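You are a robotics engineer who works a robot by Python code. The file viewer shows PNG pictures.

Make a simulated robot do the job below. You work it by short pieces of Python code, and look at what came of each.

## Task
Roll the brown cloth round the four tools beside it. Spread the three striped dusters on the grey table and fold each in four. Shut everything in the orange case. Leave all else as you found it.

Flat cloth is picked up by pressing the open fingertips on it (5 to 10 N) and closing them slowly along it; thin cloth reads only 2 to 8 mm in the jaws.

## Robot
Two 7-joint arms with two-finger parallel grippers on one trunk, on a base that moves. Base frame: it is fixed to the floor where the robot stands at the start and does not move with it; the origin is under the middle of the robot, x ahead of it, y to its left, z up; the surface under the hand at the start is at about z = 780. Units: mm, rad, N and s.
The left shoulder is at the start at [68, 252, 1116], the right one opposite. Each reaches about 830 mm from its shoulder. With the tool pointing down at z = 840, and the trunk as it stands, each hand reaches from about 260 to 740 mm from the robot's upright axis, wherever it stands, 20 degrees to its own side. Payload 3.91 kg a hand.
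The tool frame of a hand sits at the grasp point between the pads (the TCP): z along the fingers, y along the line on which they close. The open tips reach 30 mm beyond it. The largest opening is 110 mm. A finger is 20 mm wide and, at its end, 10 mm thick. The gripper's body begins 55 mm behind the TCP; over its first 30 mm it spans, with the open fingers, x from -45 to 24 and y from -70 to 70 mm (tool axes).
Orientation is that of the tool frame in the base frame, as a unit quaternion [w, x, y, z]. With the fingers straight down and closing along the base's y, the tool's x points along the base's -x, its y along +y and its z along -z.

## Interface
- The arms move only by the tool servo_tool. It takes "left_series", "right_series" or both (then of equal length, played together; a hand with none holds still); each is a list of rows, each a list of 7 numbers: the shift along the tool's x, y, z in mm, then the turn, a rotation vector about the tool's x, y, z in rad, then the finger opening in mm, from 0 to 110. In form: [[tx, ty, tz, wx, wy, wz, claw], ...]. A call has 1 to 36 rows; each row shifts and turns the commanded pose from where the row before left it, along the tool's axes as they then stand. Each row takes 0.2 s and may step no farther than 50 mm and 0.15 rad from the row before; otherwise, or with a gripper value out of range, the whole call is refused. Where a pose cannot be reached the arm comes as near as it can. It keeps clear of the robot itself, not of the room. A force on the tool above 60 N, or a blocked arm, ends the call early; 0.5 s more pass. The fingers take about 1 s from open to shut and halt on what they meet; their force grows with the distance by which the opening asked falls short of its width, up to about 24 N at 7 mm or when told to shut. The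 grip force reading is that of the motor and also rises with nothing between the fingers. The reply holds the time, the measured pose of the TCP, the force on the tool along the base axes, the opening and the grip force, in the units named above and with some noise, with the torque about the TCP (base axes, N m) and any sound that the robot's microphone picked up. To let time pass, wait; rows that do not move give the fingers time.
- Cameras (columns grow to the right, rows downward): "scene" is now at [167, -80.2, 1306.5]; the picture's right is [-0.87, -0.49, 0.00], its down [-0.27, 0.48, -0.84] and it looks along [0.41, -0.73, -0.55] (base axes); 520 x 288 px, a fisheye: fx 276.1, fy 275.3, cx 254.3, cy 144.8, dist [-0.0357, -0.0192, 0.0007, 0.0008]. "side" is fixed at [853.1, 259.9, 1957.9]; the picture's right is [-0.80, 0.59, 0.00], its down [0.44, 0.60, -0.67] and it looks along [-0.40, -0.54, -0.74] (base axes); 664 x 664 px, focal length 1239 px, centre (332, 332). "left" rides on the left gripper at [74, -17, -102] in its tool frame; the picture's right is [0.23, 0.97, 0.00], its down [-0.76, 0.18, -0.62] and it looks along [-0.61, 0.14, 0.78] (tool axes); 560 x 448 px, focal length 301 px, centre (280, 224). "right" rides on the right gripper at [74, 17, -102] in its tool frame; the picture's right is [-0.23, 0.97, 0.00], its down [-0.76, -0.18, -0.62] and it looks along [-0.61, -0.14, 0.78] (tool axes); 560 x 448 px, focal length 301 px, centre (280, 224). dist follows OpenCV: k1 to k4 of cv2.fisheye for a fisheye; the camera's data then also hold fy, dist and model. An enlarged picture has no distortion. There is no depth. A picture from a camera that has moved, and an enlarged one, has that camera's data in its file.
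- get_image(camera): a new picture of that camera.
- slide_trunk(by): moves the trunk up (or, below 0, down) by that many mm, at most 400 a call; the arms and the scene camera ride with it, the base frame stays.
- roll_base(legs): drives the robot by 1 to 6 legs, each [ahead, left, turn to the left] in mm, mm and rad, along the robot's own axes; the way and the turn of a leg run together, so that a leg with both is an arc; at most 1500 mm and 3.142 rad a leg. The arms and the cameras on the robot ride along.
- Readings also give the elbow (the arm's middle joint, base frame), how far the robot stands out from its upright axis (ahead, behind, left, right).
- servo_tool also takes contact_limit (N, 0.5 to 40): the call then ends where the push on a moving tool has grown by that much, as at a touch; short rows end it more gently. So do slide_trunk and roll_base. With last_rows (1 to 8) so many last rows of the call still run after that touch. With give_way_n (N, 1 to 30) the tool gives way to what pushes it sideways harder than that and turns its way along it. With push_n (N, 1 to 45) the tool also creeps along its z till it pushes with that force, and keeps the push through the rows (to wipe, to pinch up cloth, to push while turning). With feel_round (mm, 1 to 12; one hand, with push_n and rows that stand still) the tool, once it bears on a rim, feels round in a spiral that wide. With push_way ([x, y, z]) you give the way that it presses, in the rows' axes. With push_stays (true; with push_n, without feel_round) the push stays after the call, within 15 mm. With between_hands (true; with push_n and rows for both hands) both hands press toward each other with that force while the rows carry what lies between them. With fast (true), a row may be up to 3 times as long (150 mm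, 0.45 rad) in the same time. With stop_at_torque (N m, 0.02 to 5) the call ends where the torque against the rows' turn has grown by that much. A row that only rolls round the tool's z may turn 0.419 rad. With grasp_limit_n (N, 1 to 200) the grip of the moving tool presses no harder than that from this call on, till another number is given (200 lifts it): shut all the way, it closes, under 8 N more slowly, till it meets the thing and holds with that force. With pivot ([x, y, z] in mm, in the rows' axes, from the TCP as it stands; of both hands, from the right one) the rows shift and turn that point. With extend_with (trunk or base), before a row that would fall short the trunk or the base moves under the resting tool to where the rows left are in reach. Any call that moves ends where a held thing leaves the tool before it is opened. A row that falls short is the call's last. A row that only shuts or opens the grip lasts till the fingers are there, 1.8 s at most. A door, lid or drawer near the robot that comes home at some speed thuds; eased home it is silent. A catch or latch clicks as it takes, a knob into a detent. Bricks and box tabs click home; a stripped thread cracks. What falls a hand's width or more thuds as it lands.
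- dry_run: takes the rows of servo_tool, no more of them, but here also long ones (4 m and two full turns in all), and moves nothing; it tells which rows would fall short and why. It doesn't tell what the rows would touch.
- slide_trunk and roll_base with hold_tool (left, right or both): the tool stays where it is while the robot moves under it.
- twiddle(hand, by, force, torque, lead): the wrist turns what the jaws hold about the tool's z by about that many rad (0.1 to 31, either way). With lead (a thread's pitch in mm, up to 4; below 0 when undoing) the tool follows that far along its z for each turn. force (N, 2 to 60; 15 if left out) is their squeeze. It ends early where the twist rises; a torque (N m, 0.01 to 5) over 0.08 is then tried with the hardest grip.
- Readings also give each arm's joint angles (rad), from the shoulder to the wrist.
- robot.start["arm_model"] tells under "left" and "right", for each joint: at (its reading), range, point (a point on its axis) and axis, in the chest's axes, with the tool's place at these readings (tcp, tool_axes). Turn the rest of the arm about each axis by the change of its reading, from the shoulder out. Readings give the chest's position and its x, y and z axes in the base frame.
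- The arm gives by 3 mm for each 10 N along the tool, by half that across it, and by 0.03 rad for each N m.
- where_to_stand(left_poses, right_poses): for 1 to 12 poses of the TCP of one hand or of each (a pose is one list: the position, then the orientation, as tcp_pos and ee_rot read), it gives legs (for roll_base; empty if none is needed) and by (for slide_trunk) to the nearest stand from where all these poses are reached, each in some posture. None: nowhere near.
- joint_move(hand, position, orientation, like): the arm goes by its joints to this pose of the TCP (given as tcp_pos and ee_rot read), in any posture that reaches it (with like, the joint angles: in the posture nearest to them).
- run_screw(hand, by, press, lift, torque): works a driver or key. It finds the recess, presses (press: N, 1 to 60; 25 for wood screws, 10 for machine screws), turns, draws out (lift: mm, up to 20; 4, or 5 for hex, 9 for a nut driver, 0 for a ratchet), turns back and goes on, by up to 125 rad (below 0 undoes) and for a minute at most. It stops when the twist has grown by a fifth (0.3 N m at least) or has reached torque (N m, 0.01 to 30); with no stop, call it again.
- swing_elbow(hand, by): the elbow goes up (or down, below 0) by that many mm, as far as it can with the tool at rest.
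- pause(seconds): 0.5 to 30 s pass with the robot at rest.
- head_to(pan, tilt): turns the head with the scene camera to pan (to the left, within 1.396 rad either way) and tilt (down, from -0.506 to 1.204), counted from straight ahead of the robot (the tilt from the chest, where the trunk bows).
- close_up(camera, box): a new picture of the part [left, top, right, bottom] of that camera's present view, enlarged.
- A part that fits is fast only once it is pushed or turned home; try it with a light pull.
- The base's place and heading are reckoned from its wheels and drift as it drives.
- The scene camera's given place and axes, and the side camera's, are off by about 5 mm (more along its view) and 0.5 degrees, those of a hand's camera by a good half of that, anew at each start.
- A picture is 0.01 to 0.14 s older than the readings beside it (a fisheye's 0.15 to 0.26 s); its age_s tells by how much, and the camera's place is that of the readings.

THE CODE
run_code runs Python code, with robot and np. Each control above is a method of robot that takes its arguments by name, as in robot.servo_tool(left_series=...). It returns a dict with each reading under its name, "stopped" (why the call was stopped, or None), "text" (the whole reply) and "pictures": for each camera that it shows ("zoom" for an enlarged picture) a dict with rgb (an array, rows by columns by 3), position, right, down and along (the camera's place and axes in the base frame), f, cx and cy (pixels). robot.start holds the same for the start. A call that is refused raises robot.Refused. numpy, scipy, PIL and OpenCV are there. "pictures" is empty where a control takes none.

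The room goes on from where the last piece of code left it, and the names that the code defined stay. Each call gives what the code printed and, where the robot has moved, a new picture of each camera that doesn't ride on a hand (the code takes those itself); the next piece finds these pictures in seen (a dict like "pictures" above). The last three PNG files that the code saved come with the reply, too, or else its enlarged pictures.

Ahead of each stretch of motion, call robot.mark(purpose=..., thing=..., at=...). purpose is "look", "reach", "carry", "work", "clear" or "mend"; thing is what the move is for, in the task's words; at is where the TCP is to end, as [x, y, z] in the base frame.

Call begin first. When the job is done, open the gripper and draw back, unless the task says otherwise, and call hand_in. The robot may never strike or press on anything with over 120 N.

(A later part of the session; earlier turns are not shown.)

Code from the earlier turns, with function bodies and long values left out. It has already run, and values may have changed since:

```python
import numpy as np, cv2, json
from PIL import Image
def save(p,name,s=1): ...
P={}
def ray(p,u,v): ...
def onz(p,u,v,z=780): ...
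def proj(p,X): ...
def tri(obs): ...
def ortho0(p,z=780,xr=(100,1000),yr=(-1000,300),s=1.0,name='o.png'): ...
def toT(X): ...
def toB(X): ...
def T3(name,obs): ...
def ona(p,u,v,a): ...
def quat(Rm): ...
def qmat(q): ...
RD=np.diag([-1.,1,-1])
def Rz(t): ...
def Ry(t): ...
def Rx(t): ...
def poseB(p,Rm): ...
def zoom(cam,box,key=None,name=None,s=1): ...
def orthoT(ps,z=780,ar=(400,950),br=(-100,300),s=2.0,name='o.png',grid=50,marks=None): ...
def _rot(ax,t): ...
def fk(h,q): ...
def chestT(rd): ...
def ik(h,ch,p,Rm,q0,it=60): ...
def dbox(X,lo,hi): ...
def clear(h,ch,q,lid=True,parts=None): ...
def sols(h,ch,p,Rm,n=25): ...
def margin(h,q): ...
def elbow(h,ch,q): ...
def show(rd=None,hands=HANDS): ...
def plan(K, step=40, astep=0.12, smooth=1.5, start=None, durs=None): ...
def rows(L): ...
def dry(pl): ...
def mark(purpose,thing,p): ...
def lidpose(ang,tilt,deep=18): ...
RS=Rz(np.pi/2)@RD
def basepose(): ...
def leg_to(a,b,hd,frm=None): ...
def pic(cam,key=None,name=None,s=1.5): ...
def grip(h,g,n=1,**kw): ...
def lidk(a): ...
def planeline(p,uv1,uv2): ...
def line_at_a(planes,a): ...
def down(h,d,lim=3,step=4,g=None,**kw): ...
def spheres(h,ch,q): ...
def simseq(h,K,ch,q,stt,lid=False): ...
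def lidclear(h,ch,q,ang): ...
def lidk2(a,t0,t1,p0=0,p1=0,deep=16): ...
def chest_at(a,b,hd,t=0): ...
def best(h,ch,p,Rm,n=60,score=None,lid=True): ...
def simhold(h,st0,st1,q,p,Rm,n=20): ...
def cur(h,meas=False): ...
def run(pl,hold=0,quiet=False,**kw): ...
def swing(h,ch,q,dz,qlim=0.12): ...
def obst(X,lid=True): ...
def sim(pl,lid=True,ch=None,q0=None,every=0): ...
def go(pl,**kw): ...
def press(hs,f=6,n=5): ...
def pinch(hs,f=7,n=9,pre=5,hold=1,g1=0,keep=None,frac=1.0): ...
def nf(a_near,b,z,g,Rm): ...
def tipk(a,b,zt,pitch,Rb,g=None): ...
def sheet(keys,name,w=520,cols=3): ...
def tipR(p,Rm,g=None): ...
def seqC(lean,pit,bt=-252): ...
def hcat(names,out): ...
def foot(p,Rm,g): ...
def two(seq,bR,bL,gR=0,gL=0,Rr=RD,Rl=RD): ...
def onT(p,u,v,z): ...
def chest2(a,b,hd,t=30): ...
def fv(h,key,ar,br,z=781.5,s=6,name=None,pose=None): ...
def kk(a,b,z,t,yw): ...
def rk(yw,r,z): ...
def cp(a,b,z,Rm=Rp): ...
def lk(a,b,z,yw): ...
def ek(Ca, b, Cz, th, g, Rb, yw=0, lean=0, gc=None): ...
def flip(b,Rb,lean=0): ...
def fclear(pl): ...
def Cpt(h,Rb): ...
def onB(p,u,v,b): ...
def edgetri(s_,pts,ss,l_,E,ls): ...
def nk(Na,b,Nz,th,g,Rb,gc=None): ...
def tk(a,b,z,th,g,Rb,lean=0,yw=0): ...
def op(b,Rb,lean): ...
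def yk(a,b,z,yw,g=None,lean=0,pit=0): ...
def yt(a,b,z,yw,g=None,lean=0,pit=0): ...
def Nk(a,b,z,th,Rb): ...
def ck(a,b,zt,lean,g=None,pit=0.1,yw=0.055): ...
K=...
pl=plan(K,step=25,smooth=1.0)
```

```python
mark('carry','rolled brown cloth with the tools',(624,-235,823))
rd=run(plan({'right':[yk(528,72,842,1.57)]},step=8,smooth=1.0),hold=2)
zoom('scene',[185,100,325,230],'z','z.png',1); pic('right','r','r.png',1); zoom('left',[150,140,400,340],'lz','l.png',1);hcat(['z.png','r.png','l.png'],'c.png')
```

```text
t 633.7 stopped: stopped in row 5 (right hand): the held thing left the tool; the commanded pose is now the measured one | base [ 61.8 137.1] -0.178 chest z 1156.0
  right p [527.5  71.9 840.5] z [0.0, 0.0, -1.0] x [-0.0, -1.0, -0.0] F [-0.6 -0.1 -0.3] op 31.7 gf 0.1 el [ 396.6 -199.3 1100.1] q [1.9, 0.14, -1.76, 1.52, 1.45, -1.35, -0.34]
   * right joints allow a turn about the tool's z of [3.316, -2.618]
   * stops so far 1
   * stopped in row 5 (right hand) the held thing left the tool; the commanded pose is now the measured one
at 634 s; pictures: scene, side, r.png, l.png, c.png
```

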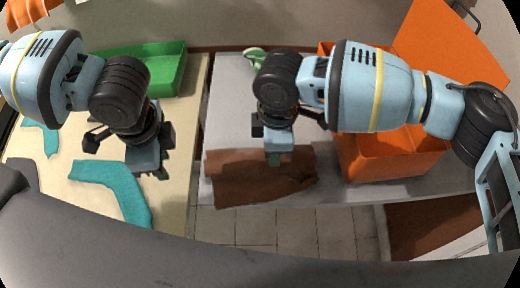

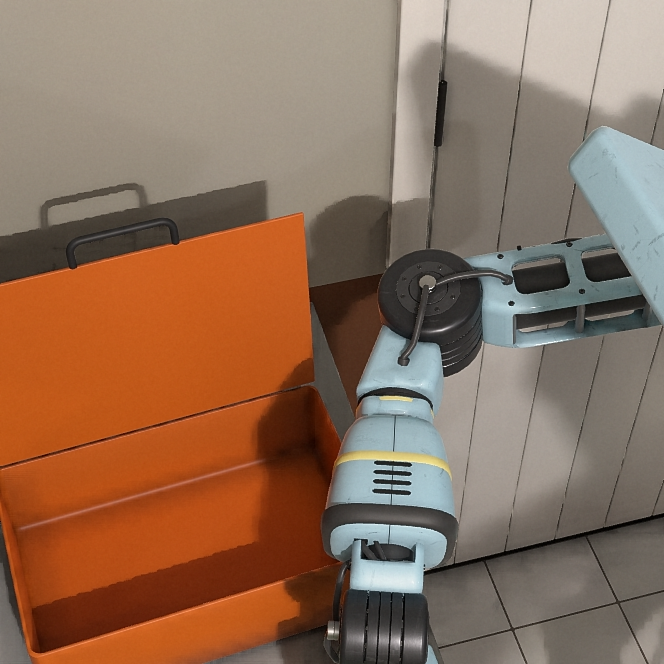

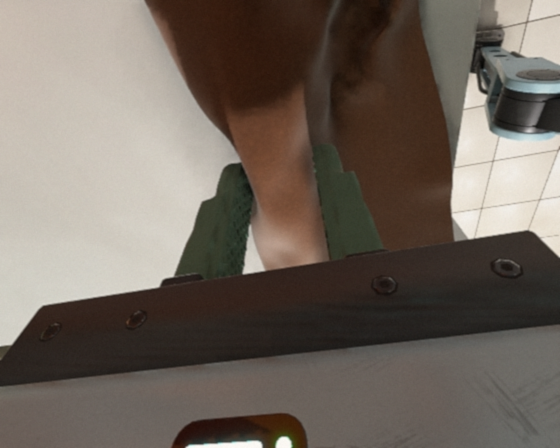

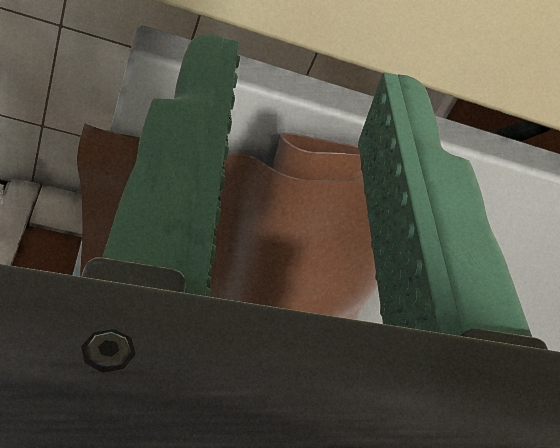

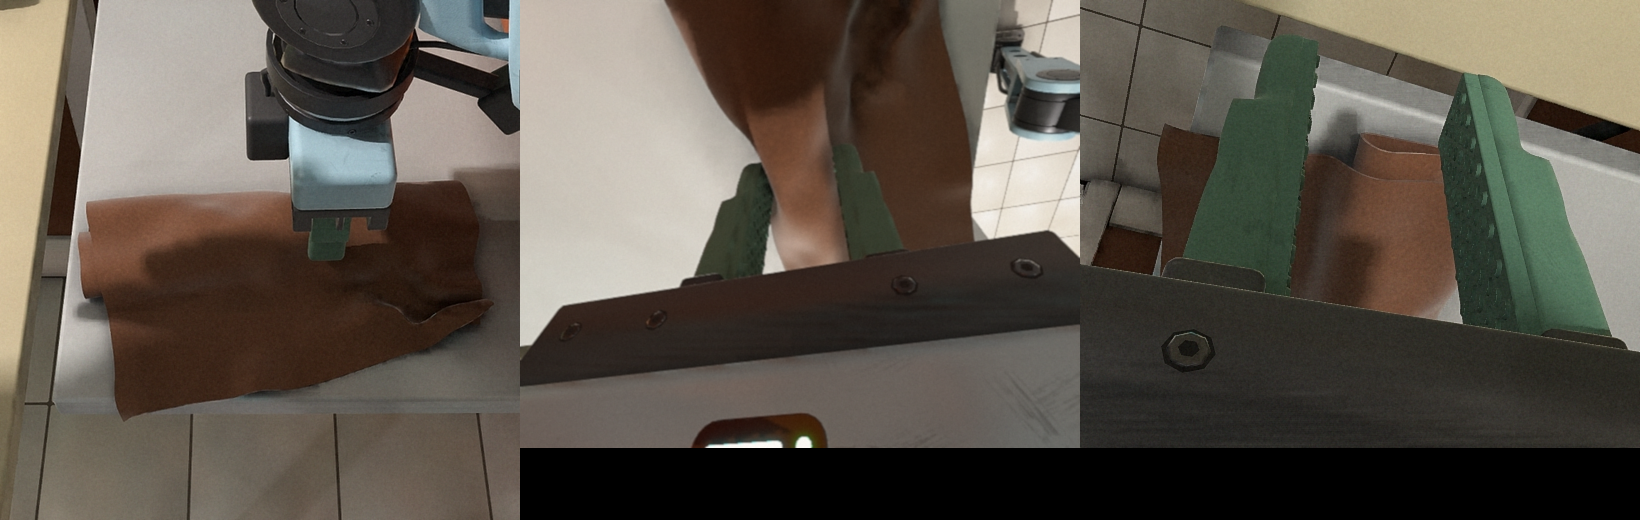

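```python
mark('mend','rolled brown cloth',(527,72,812))
run(plan({'right':[yk(528,72,840,1.57,76)]},durs=[3],smooth=0.5),hold=1)
zoom('scene',[185,100,325,230],'z','z.png',1); pic('right','r','r.png',1)
fv('right','r',(440,600),(-30,130),z=792,s=4,name='a.png')
orthoT(P['z'],z=793,ar=(400,620),br=(-60,260),s=3,name='o.png',grid=20);hcat(['o.png','a.png'],'c.png');hcat(['z.png','r.png'],'d.png')
Image.open('c.png').save('c.png');Image.open('d.png').save('d.png')
```

```text
t 635.1 stopped: None | base [ 61.8 137.1] -0.178 chest z 1156.0
  right p [527.8  71.7 840.6] z [0.0, -0.0, -1.0] x [-0.0, -1.0, 0.0] F [-0.6 -0.1 -0.5] op 75.9 gf 0.1 el [ 396.6 -199.3 1100.1] q [1.9, 0.14, -1.76, 1.52, 1.45, -1.35, -0.35]
   * right joints allow a turn about the tool's z of [3.316, -2.618]
   * stops so far 1
at 635 s; pictures: scene, side, o.png, c.png, d.png
```

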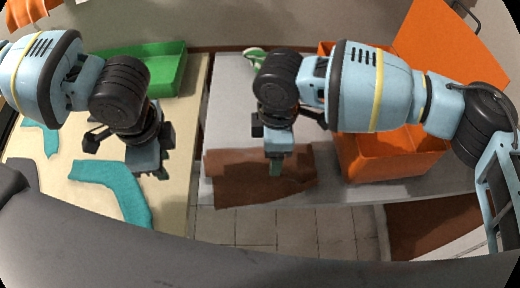

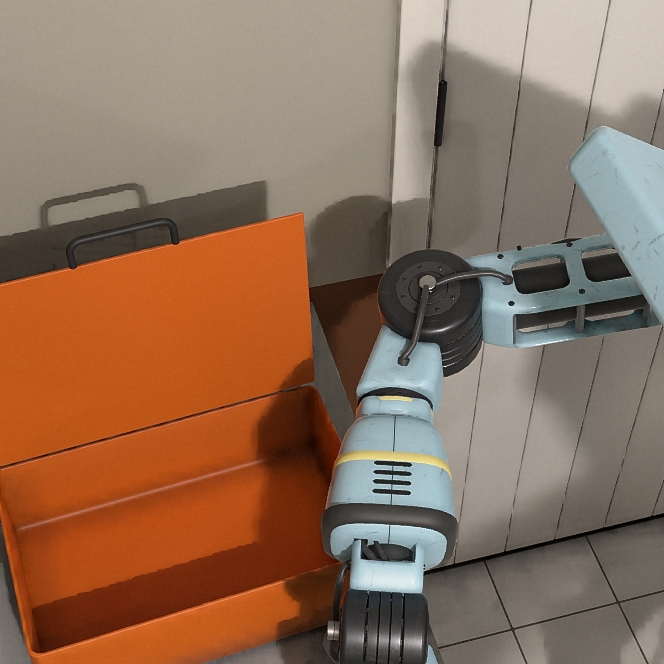

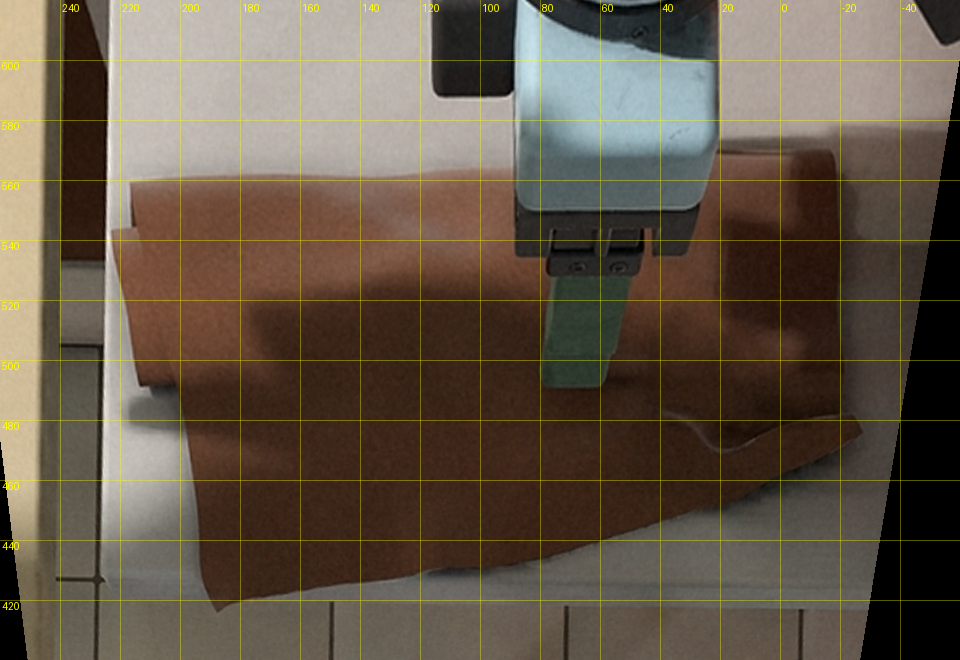

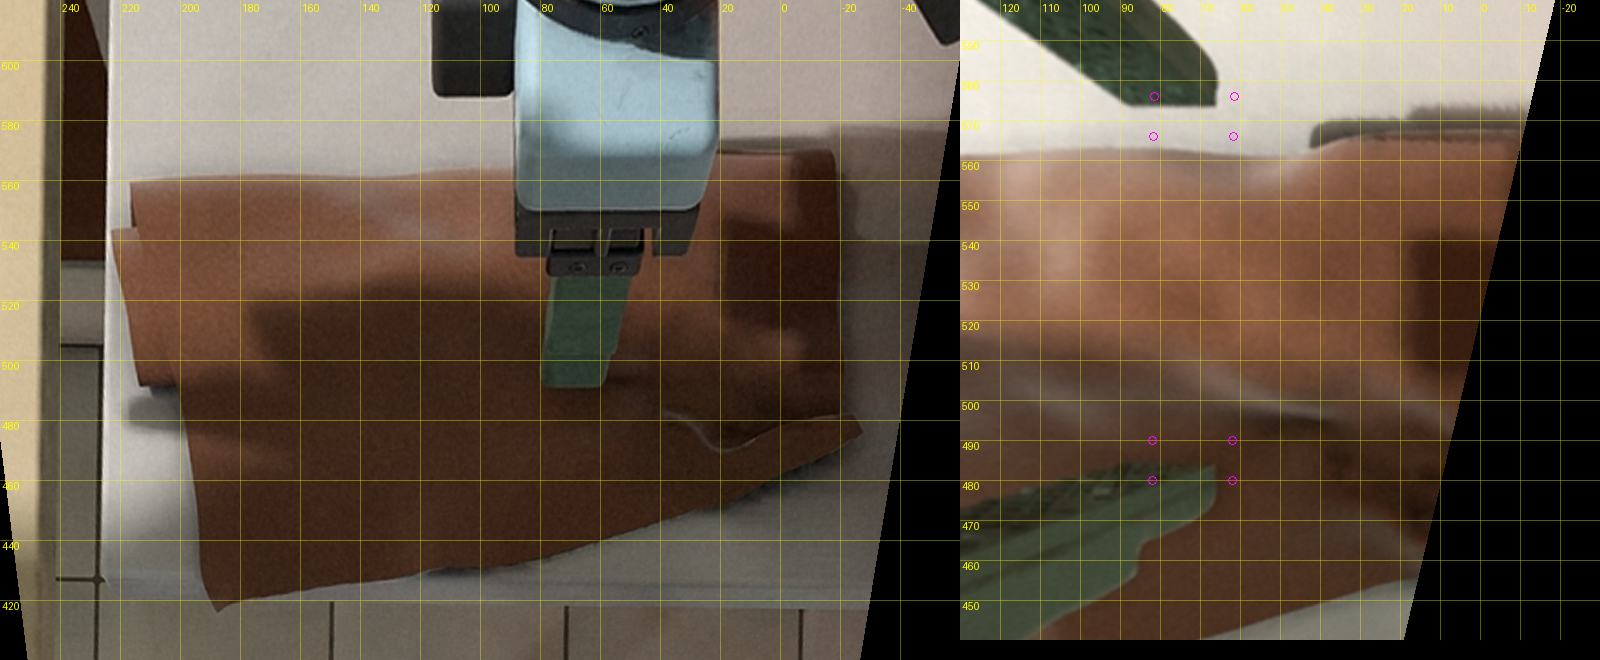

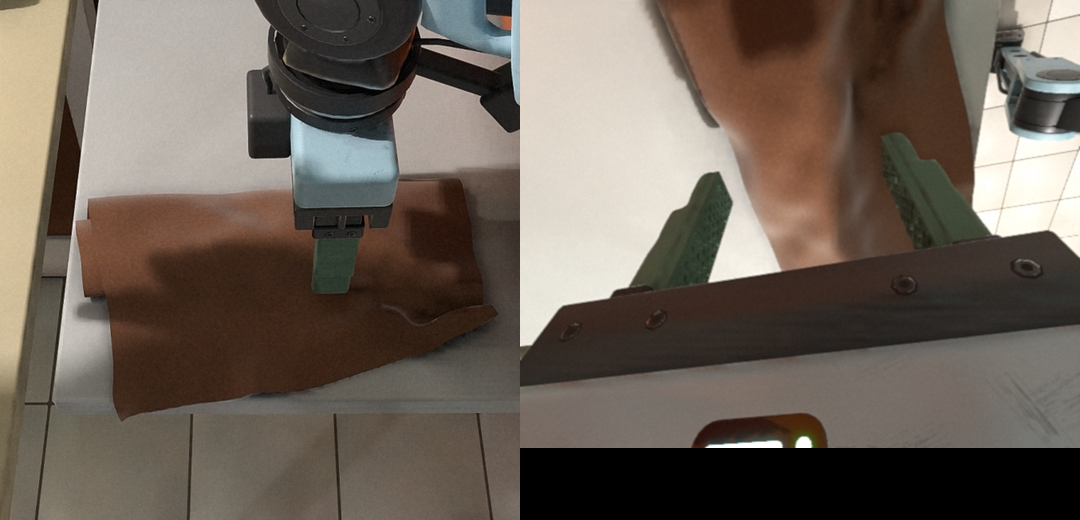

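```python
run(plan({'right':[yk(532,76,826,1.57,76)]},step=10,smooth=0.3),quiet=True)
down('right',13.5,lim=3,step=5)
p0=cur('right')[0]
run(plan({'right':[(p0+[-6,0,0],None,52)]},durs=[3],smooth=0),quiet=True,grasp_limit_n=12)
grip('right',0,grasp_limit_n=12)
pic('right','r','r.png',1);zoom('scene',[185,100,325,230],'z','z.png',1);hcat(['z.png','r.png'],'d.png')
```

```text
t 636.9 stopped: None | base [ 61.8 137.1] -0.178 chest z 1156.0
  right p [531.6  76.4 811.5] z [-0.01, 0.0, -1.0] x [0.0, -1.0, -0.0] F [-0.5 -0.2 -0.4] op 75.9 gf 0.1 el [ 395.8 -188.8 1082.1] q [1.84, 0.11, -1.78, 1.45, 1.42, -1.32, -0.38]
   * right joints allow a turn about the tool's z of [3.84, -2.618]
   * stops so far 1
t 639.1 stopped: None | base [ 61.8 137.1] -0.178 chest z 1156.0
  right p [526.6  75.9 812.4] z [-0.01, 0.0, -1.0] x [0.0, -1.0, -0.0] F [-0.3 -0.2 -0.3] op 39.1 gf 10.5 el [ 396.  -192.1 1081.9] q [1.84, 0.12, -1.78, 1.48, 1.42, -1.32, -0.36]
   * left_mean force [-0.65, 0.75, 0.11]
   * right_mean force [-0.37, -0.22, -0.1]
   * right joints allow a turn about the tool's z of [3.84, -2.618]
   * stops so far 1
at 639 s; pictures: scene, side, r.png, z.png, d.png
```

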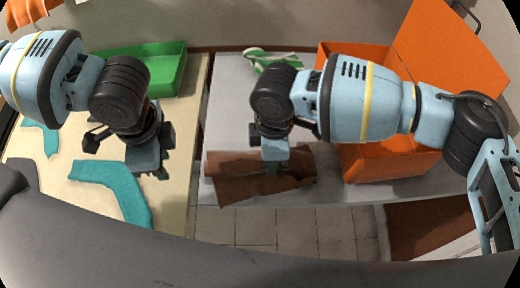

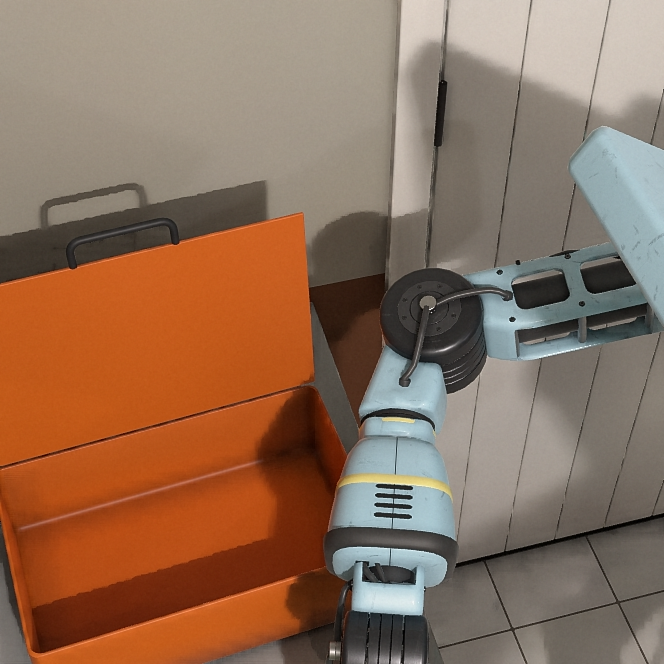

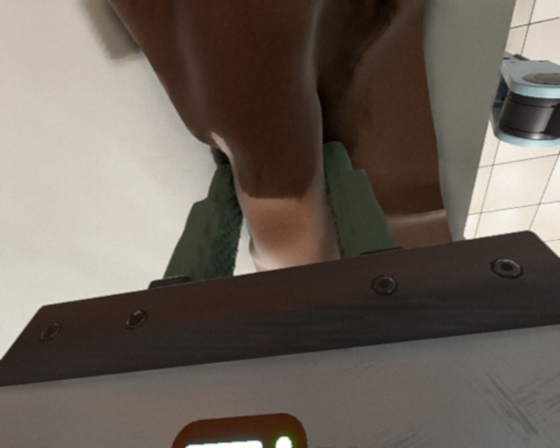

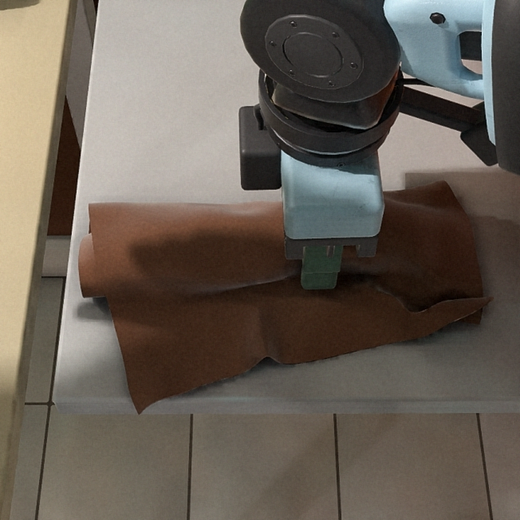

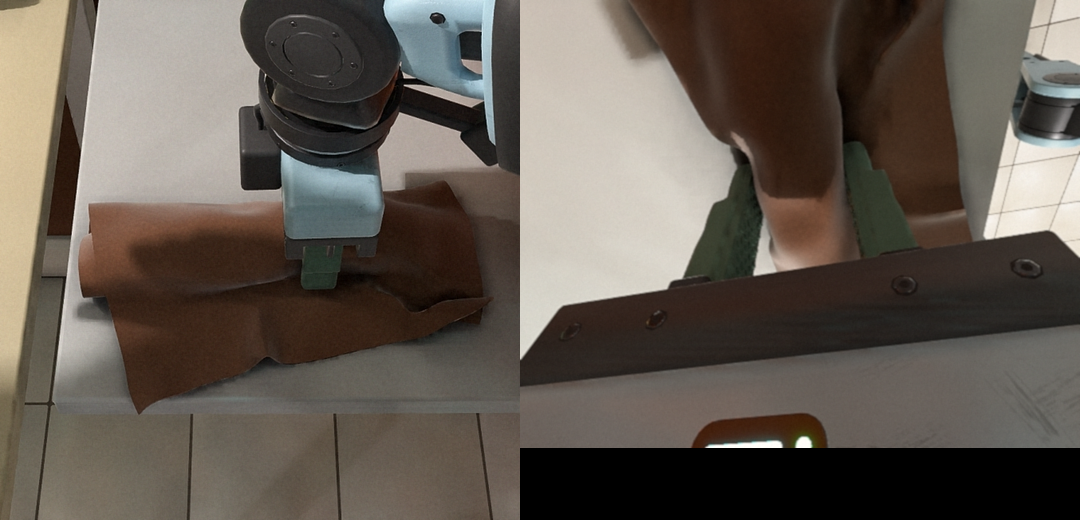

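```python
p0=cur('right')[0]
rd=run(plan({'right':[(p0+[0,0,25],None,0)]},step=2.5,smooth=0),hold=2,grasp_limit_n=12)
pic('right','r','r.png',1);zoom('scene',[185,100,325,230],'z','z.png',1);zoom('left',[200,150,360,278],'lz','l.png',1);hcat(['z.png','r.png','l.png'],'d.png')
```

```text
t 642.1 stopped: None | base [ 61.8 137.1] -0.178 chest z 1156.0
  right p [526.   76.7 837. ] z [-0.0, 0.0, -1.0] x [0.0, -1.0, -0.0] F [-0.5 -0.2 -1.5] op 22.1 gf 10.5 el [ 397.6 -195.6 1093.9] q [1.88, 0.13, -1.75, 1.52, 1.44, -1.36, -0.35]
   * left_mean force [-0.64, 0.77, 0.1]
   * right_mean force [-0.58, 0.0, -1.54]
   * right joints allow a turn about the tool's z of [3.316, -2.618]
   * stops so far 1
at 642 s; pictures: scene, side, z.png, l.png, d.png
```

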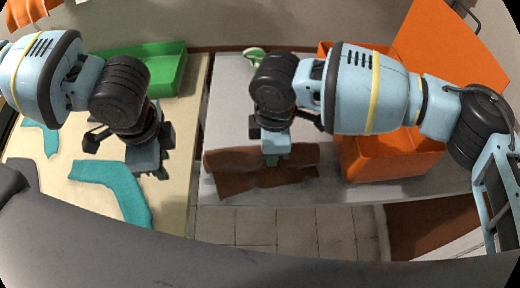

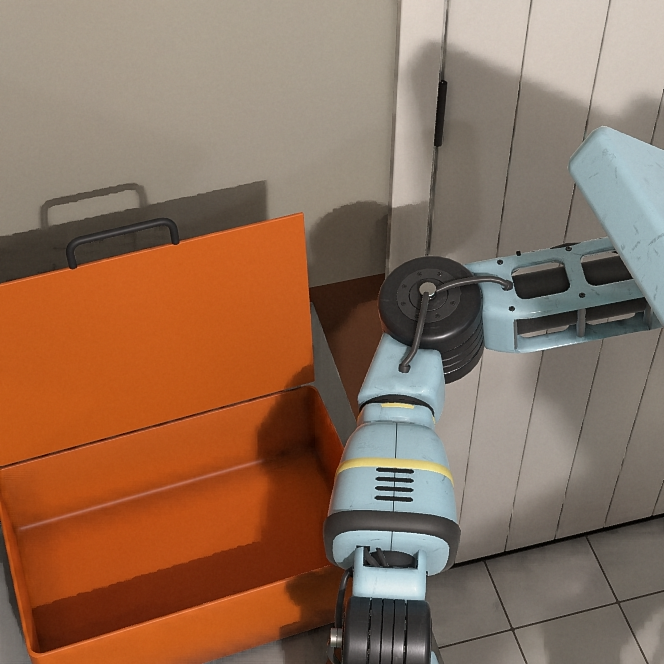

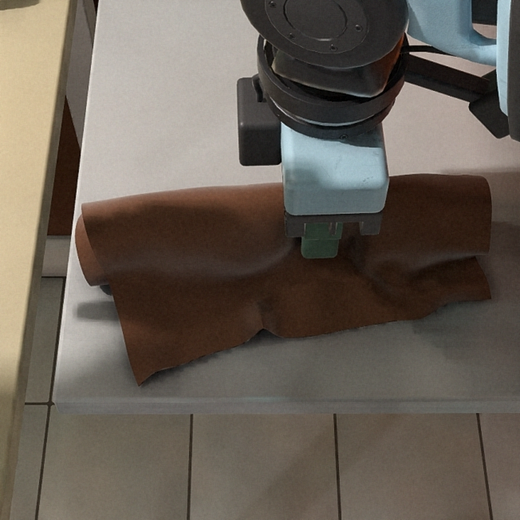

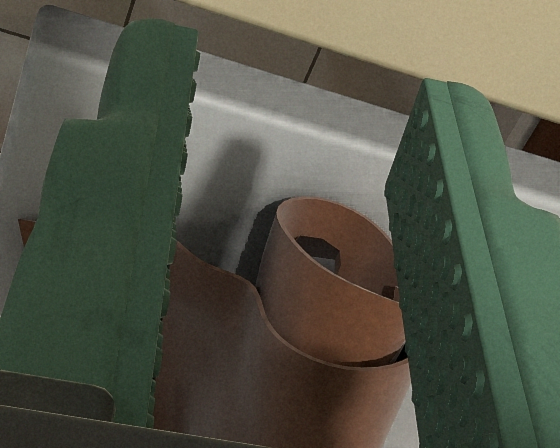

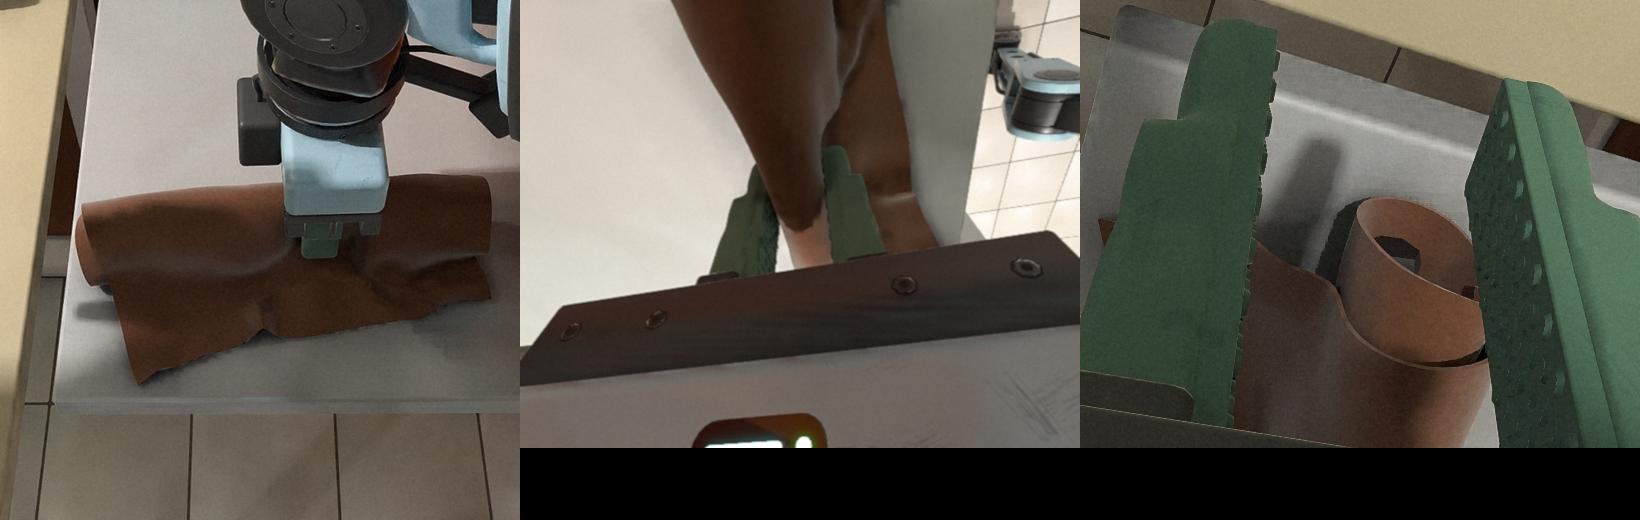

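```python
mark('carry','rolled brown cloth with the tools',(675,-245,820))
rd=run(plan({'right':[yk(530,72,858,1.57,0,lean=-0.08),yk(535,66,890,1.57,0,lean=-0.10)]},step=8,smooth=1),hold=2,grasp_limit_n=12)
pic('right','r','r.png',1);zoom('scene',[185,90,325,220],'z','z.png',1);zoom('left',[180,170,380,330],'lz','l.png',1);hcat(['z.png','r.png','l.png'],'d.png')
```

```text
t 644.5 stopped: None | base [ 61.8 137.1] -0.178 chest z 1156.4
  right p [535.6  66.1 890.1] z [-0.0, 0.1, -0.99] x [-0.0, -0.99, -0.1] F [-0.4 -0.  -1.6] op 22.1 gf 10.6 el [ 391.7 -223.4 1117.1] q [1.94, 0.22, -1.67, 1.57, 1.53, -1.36, -0.39]
   * left_mean force [-0.74, 0.76, 0.09]
   * right_mean force [-0.41, -0.04, -1.48]
   * right joints allow a turn about the tool's z of [3.316, -2.618]
   * stops so far 1
at 645 s; pictures: scene, side, z.png, l.png, d.png
```

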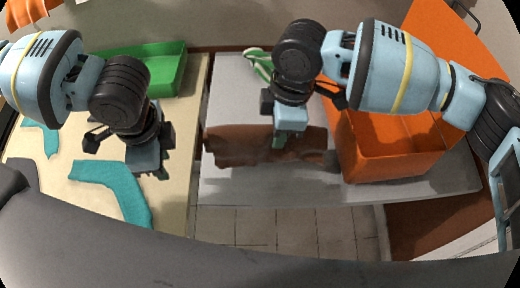

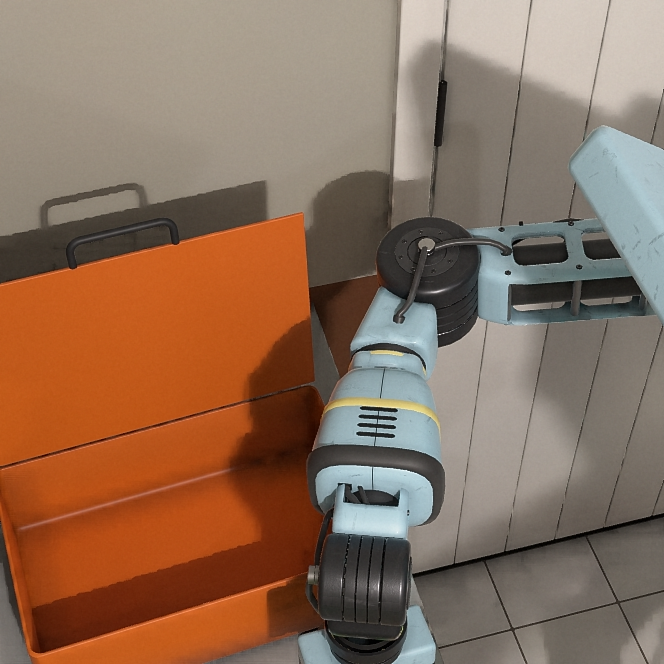

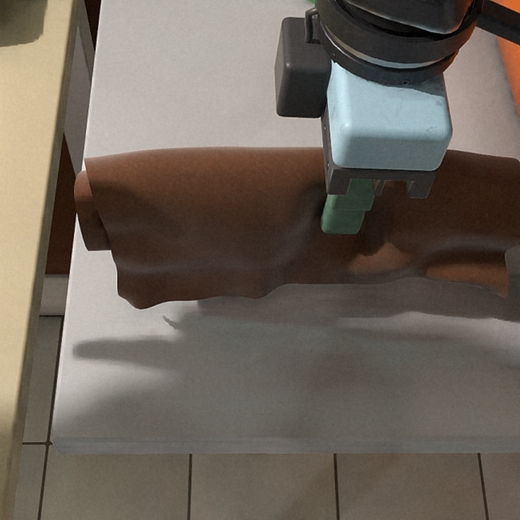

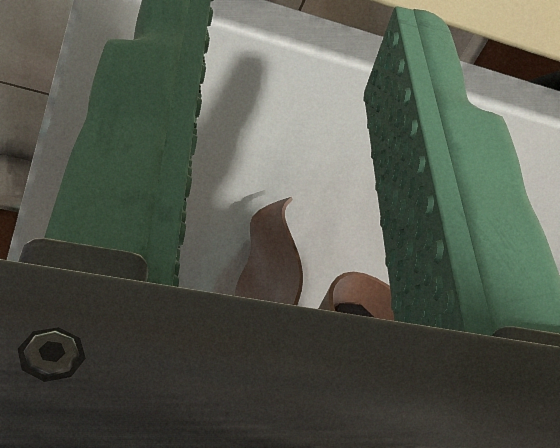

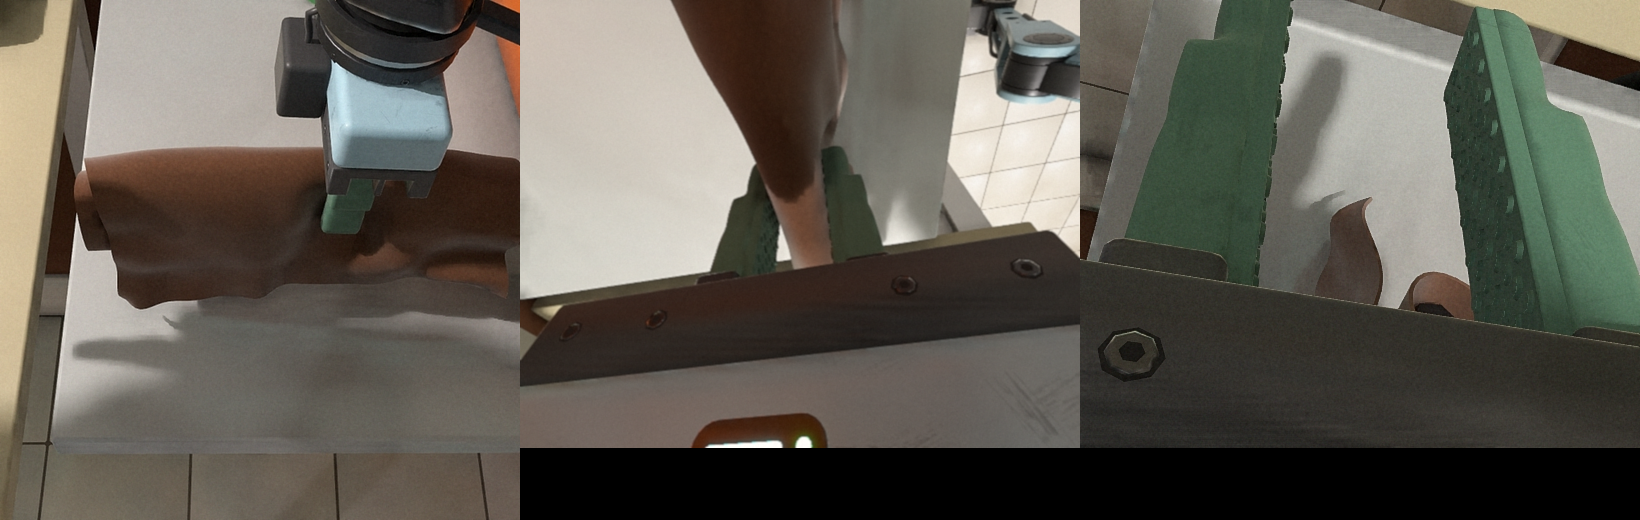

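```python
def cy(a,b,zt,lean,pit,g=0,yw=0.055): return tipR((a,b,zt),Rz(yw)@Rx(-lean)@Ry(-pit)@Rz(np.pi)@RD,g)
def tl(a,b,zt,yw,t=0.1,g=0): return tipR((a,b,zt),Rz(yw-np.pi/2)@Rx(t)@RS,g)
K={'right':[tl(560,55,930,1.85),tl(610,0,985,2.5),tl(645,-100,985,3.1),cy(658,-180,950,0.15,-0.08),cy(660,-190,890,0.28,-0.07)]}
pl=plan(K,step=[22,25,25,25,20],astep=0.11,smooth=2)
K2={'right':K['right']+[cy(660,-205,850,0.42,-0.06),cy(660,-235,822,0.6,-0.05),cy(660,-258,802,0.7,-0.04)]}
sim(plan(K2),every=3)
dry(plan(K2))
```

```text
right 0 True [535.6  66.1 890.1] el [ 392.1 -223.6 1117.1] [1.94, 0.22, -1.67, 1.57, 1.53, -1.36, -0.39] (80, 'lid', 'elbow')
    right 3 True [558.7  52.7 952. ] el [ 393.6 -223.3 1148.7] [2.03, 0.22, -1.6, 1.49, 1.65, -1.47, -0.75] (83, 'lid', 'elbow')
    right 6 True [586.9  24.9 987.6] el [ 393.6 -222.  1164.7] [2.07, 0.22, -1.56, 1.34, 1.71, -1.57, -1.23] (87, 'lid', 'elbow')
    right 9 True [ 613.8   -7.6 1013.8] el [ 394.3 -216.9 1176.5] [2.1, 0.2, -1.53, 1.18, 1.73, -1.67, -1.72] (94, 'lid', 'elbow')
    right 12 True [ 634.9  -63.9 1014.9] el [ 390.5 -228.7 1176.7] [2.11, 0.24, -1.54, 1.06, 1.7, -1.72, -2.23] (88, 'lid', 'elbow')
    right 15 True [ 654.2 -138.7  996.7] el [ 386.  -242.2 1172.2] [2.1, 0.28, -1.6, 0.95, 1.61, -1.72, -2.66] (80, 'lid', 'elbow')
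    right 18 True [ 661.4 -185.5  906. ] el [ 388.1 -238.3 1134.7] [2.0, 0.27, -1.76, 0.94, 1.4, -1.6, -2.68] (59, 'caseL', 'body')
    right 21 True [ 660.3 -230.5  833.6] el [ 392.  -214.  1094.2] [1.89, 0.19, -1.96, 0.84, 1.18, -1.53, -2.6] (41, 'caseL', 'body')
    right 22 True [ 660.1 -238.7  824.9] el [ 391.7 -211.1 1088. ] [1.88, 0.18, -1.98, 0.81, 1.15, -1.52, -2.59] (36, 'caseL', 'wrist')
 sim right worst (33, 'caseL', 'body', 20) arm (36, 'caseL', 'wrist', 22) ok True q [1.88, 0.18, -1.98, 0.81, 1.15, -1.52, -2.59]
dry 22 rows: every row is in reach
at 645 s; pictures: scene, side
```

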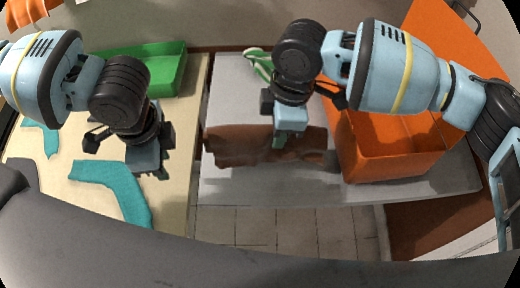

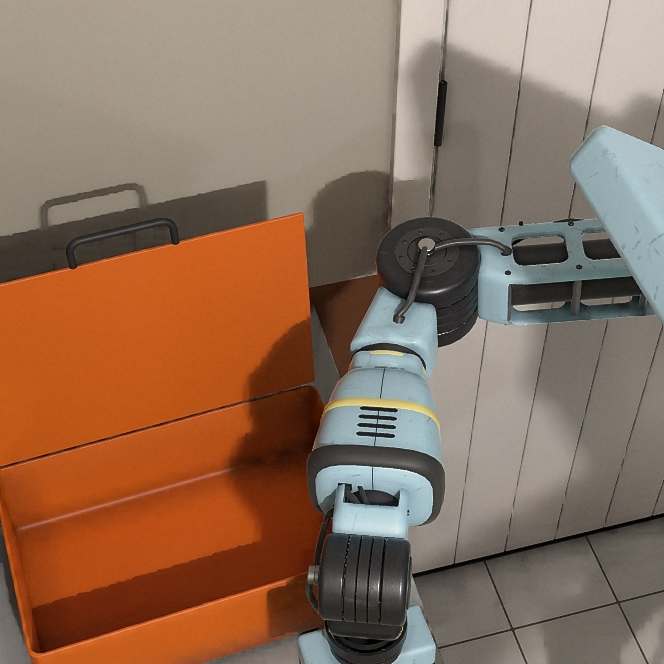

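```python
go(pl,hold=1,grasp_limit_n=12)
zoom('scene',[310,60,450,200],'z','z.png',1);zoom('side',[20,370,340,664],'zs','zs.png',1);pic('right','r','r.png',1);hcat(['z.png','zs.png','r.png'],'d.png')
```

```text
sim right worst (72, 'lid', 'elbow', 22) arm (72, 'lid', 'elbow', 22) ok True q [2.01, 0.28, -1.73, 0.94, 1.44, -1.61, -2.7]
dry 24 rows: every row is in reach
t 649.7 stopped: None | base [ 61.8 137.1] -0.178 chest z 1156.9
  right p [ 661.8 -181.9  919.1] z [-0.05, -0.28, -0.96] x [1.0, 0.03, -0.07] F [-0.4 -0.1 -1.4] op 22.5 gf 11.1 el [ 386.7 -241.4 1139.1] q [2.0, 0.28, -1.72, 0.94, 1.42, -1.62, -2.7]
   * right joints allow a turn about the tool's z of [5.76, -0.175]
   * stops so far 1
at 650 s; pictures: scene, side, zs.png, r.png, d.png
```

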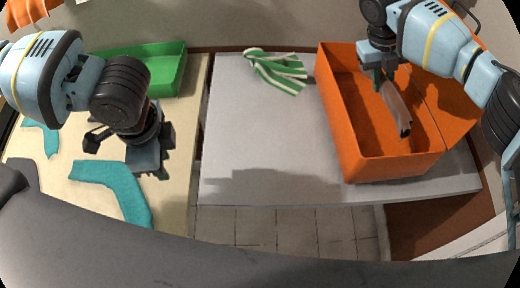

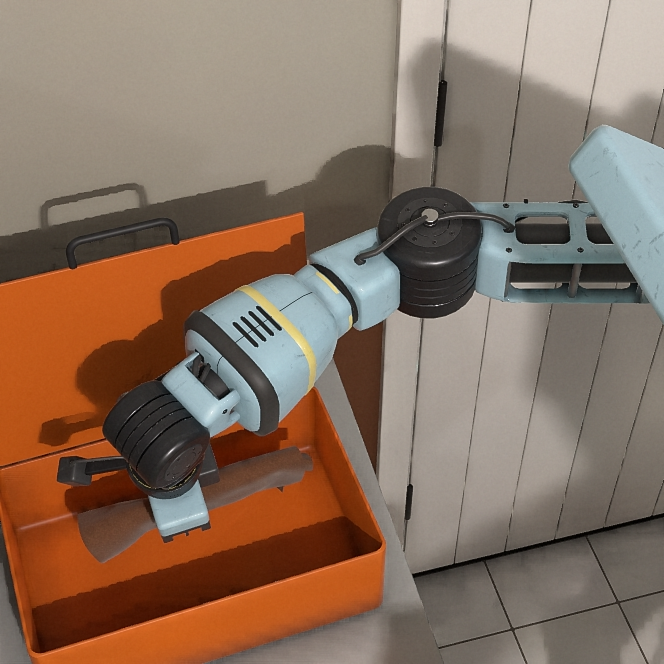

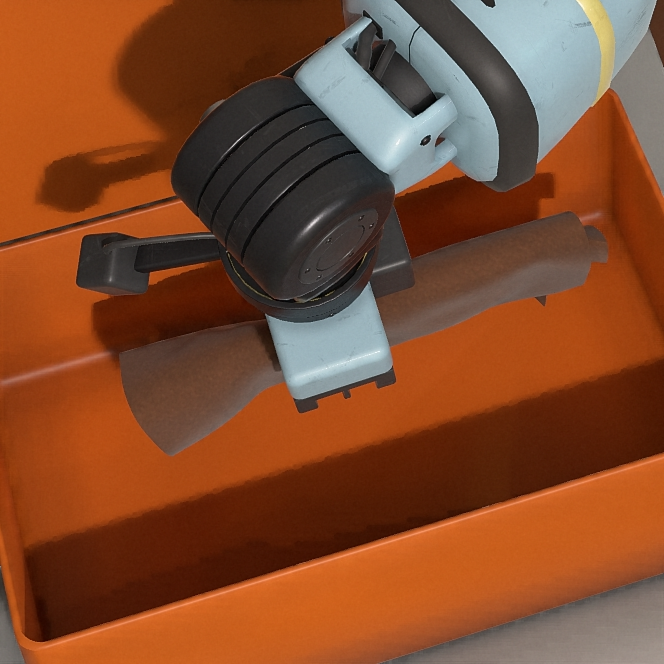

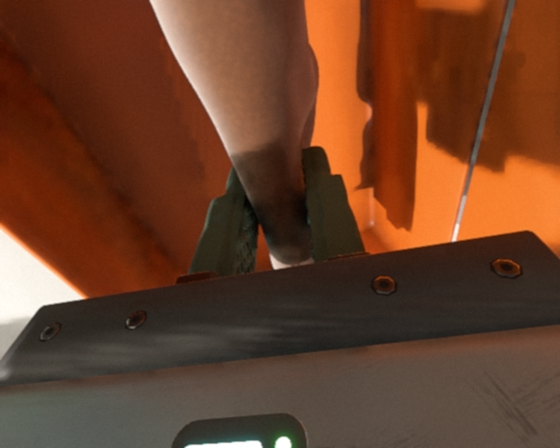

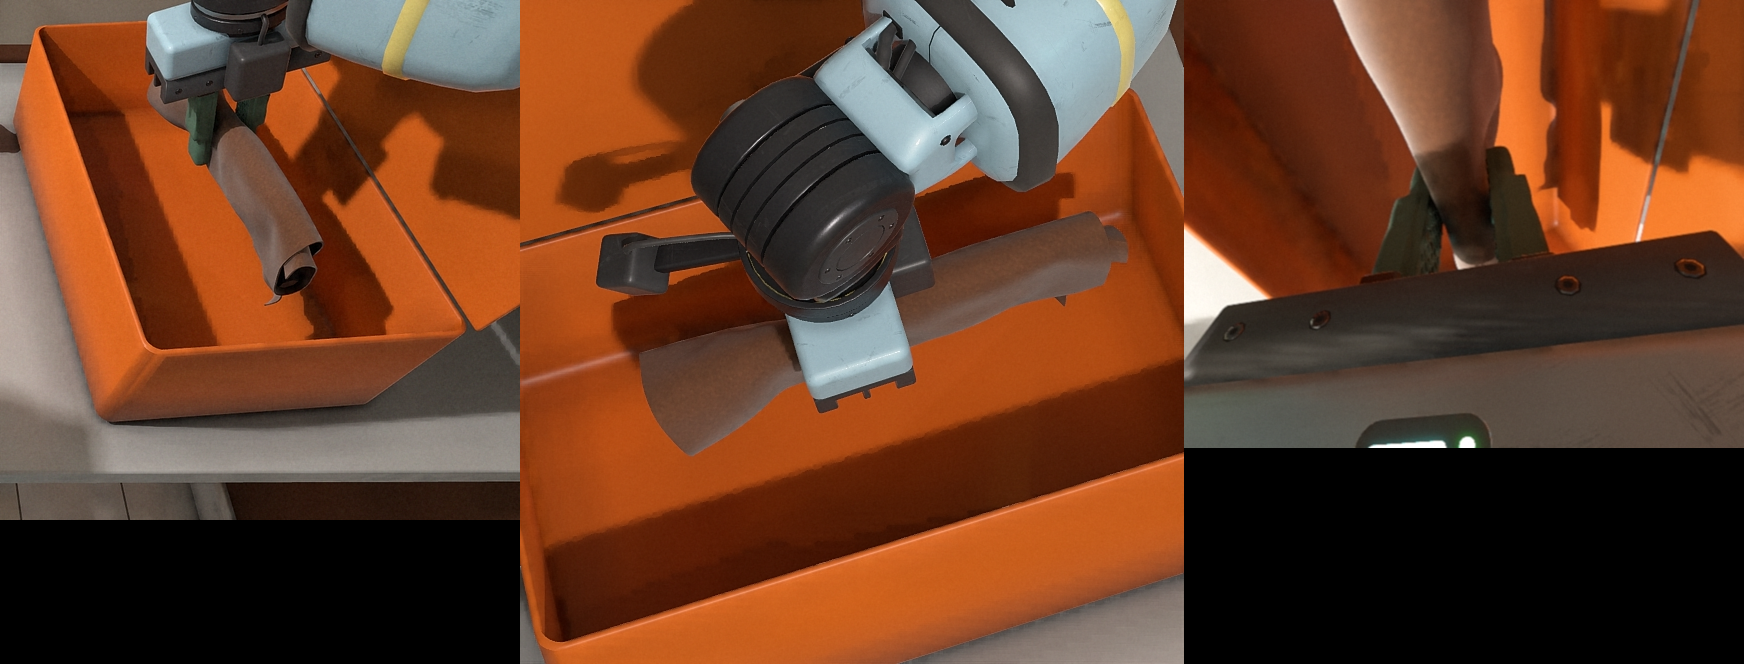

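```python
T3('near end',[(P['z'],298,272),(P['zs'],600,245)])
T3('tail corner',[(P['z'],265,303),(P['zs'],545,306)])
T3('far end +b side',[(P['z'],149,88),(P['zs'],172,453)])
for z in (885,900): print(onT(P['zs'],122,355,z))
print('floor/wall line',onT(P['zs'],10,385,786),onT(P['zs'],590,215,786))
print('rim hinge side',onT(P['zs'],5,246,893),onT(P['zs'],612,92,893))
zoom('scene',[385,110,425,150],'z2','a.png',1)
```

```text
near end [ 522.  -193.8  910.4] [0.3 0.3]
tail corner [ 546.9 -217.   833.9] [0. 0.]
far end +b side [ 747.9 -154.6  879.6] [2.4 2.4]
[ 763.  -210.7  885. ]
[ 762.2 -200.1  900. ]
floor/wall line [ 828.9 -277.7  786. ] [ 500.4 -302.9  786. ]
rim hinge side [ 810.8 -287.1  893. ] [ 486.8 -301.3  893. ]
at 651 s; pictures: a.png
```

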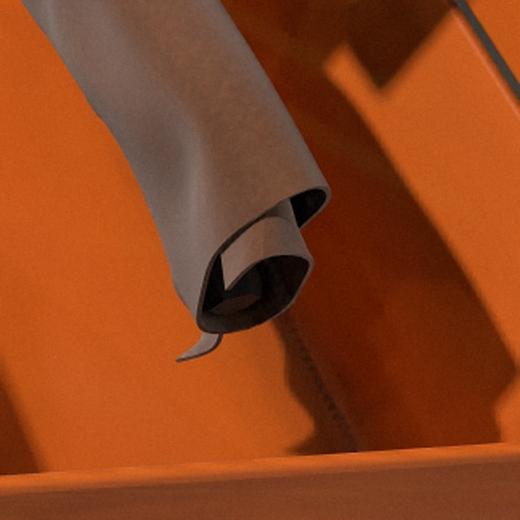

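```python
K={'right':[cy(662,-198,855,0.42,-0.03,yw=0.07),cy(663,-228,826,0.6,0.0,yw=0.07),cy(664,-250,812,0.68,0.01,yw=0.07)]}
go(plan(K,step=14,astep=0.08,smooth=1),quiet=True,grasp_limit_n=12)
rd=run(plan({'right':[cy(664,-260,797,0.7,0.01,yw=0.07)]},step=4,smooth=0),contact_limit=3)
zoom('scene',[310,60,450,200],'z','z.png',1);zoom('side',[20,370,340,664],'zs','zs.png',1);pic('right','r','r.png',1);hcat(['z.png','zs.png','r.png'],'d.png')
```

```text
sim right worst (28, 'caseL', 'body', 6) arm (45, 'caseL', 'wrist', 9) ok True q [1.9, 0.22, -1.95, 0.92, 1.12, -1.51, -2.56]
dry 9 rows: every row is in reach
t 655.1 stopped: None | base [ 61.8 137.1] -0.178 chest z 1155.4
  right p [ 662.3 -240.9  820.4] z [0.06, -0.64, -0.77] x [1.0, 0.08, 0.01] F [-0.3 -0.  -1.2] op 22.5 gf 11.3 el [ 387.9 -223.9 1088. ] q [1.88, 0.22, -1.98, 0.89, 1.1, -1.48, -2.56]
   * right joints allow a turn about the tool's z of [6.109, -0.349]
   * stops so far 1
at 656 s; pictures: scene, side, zs.png, r.png, d.png
```

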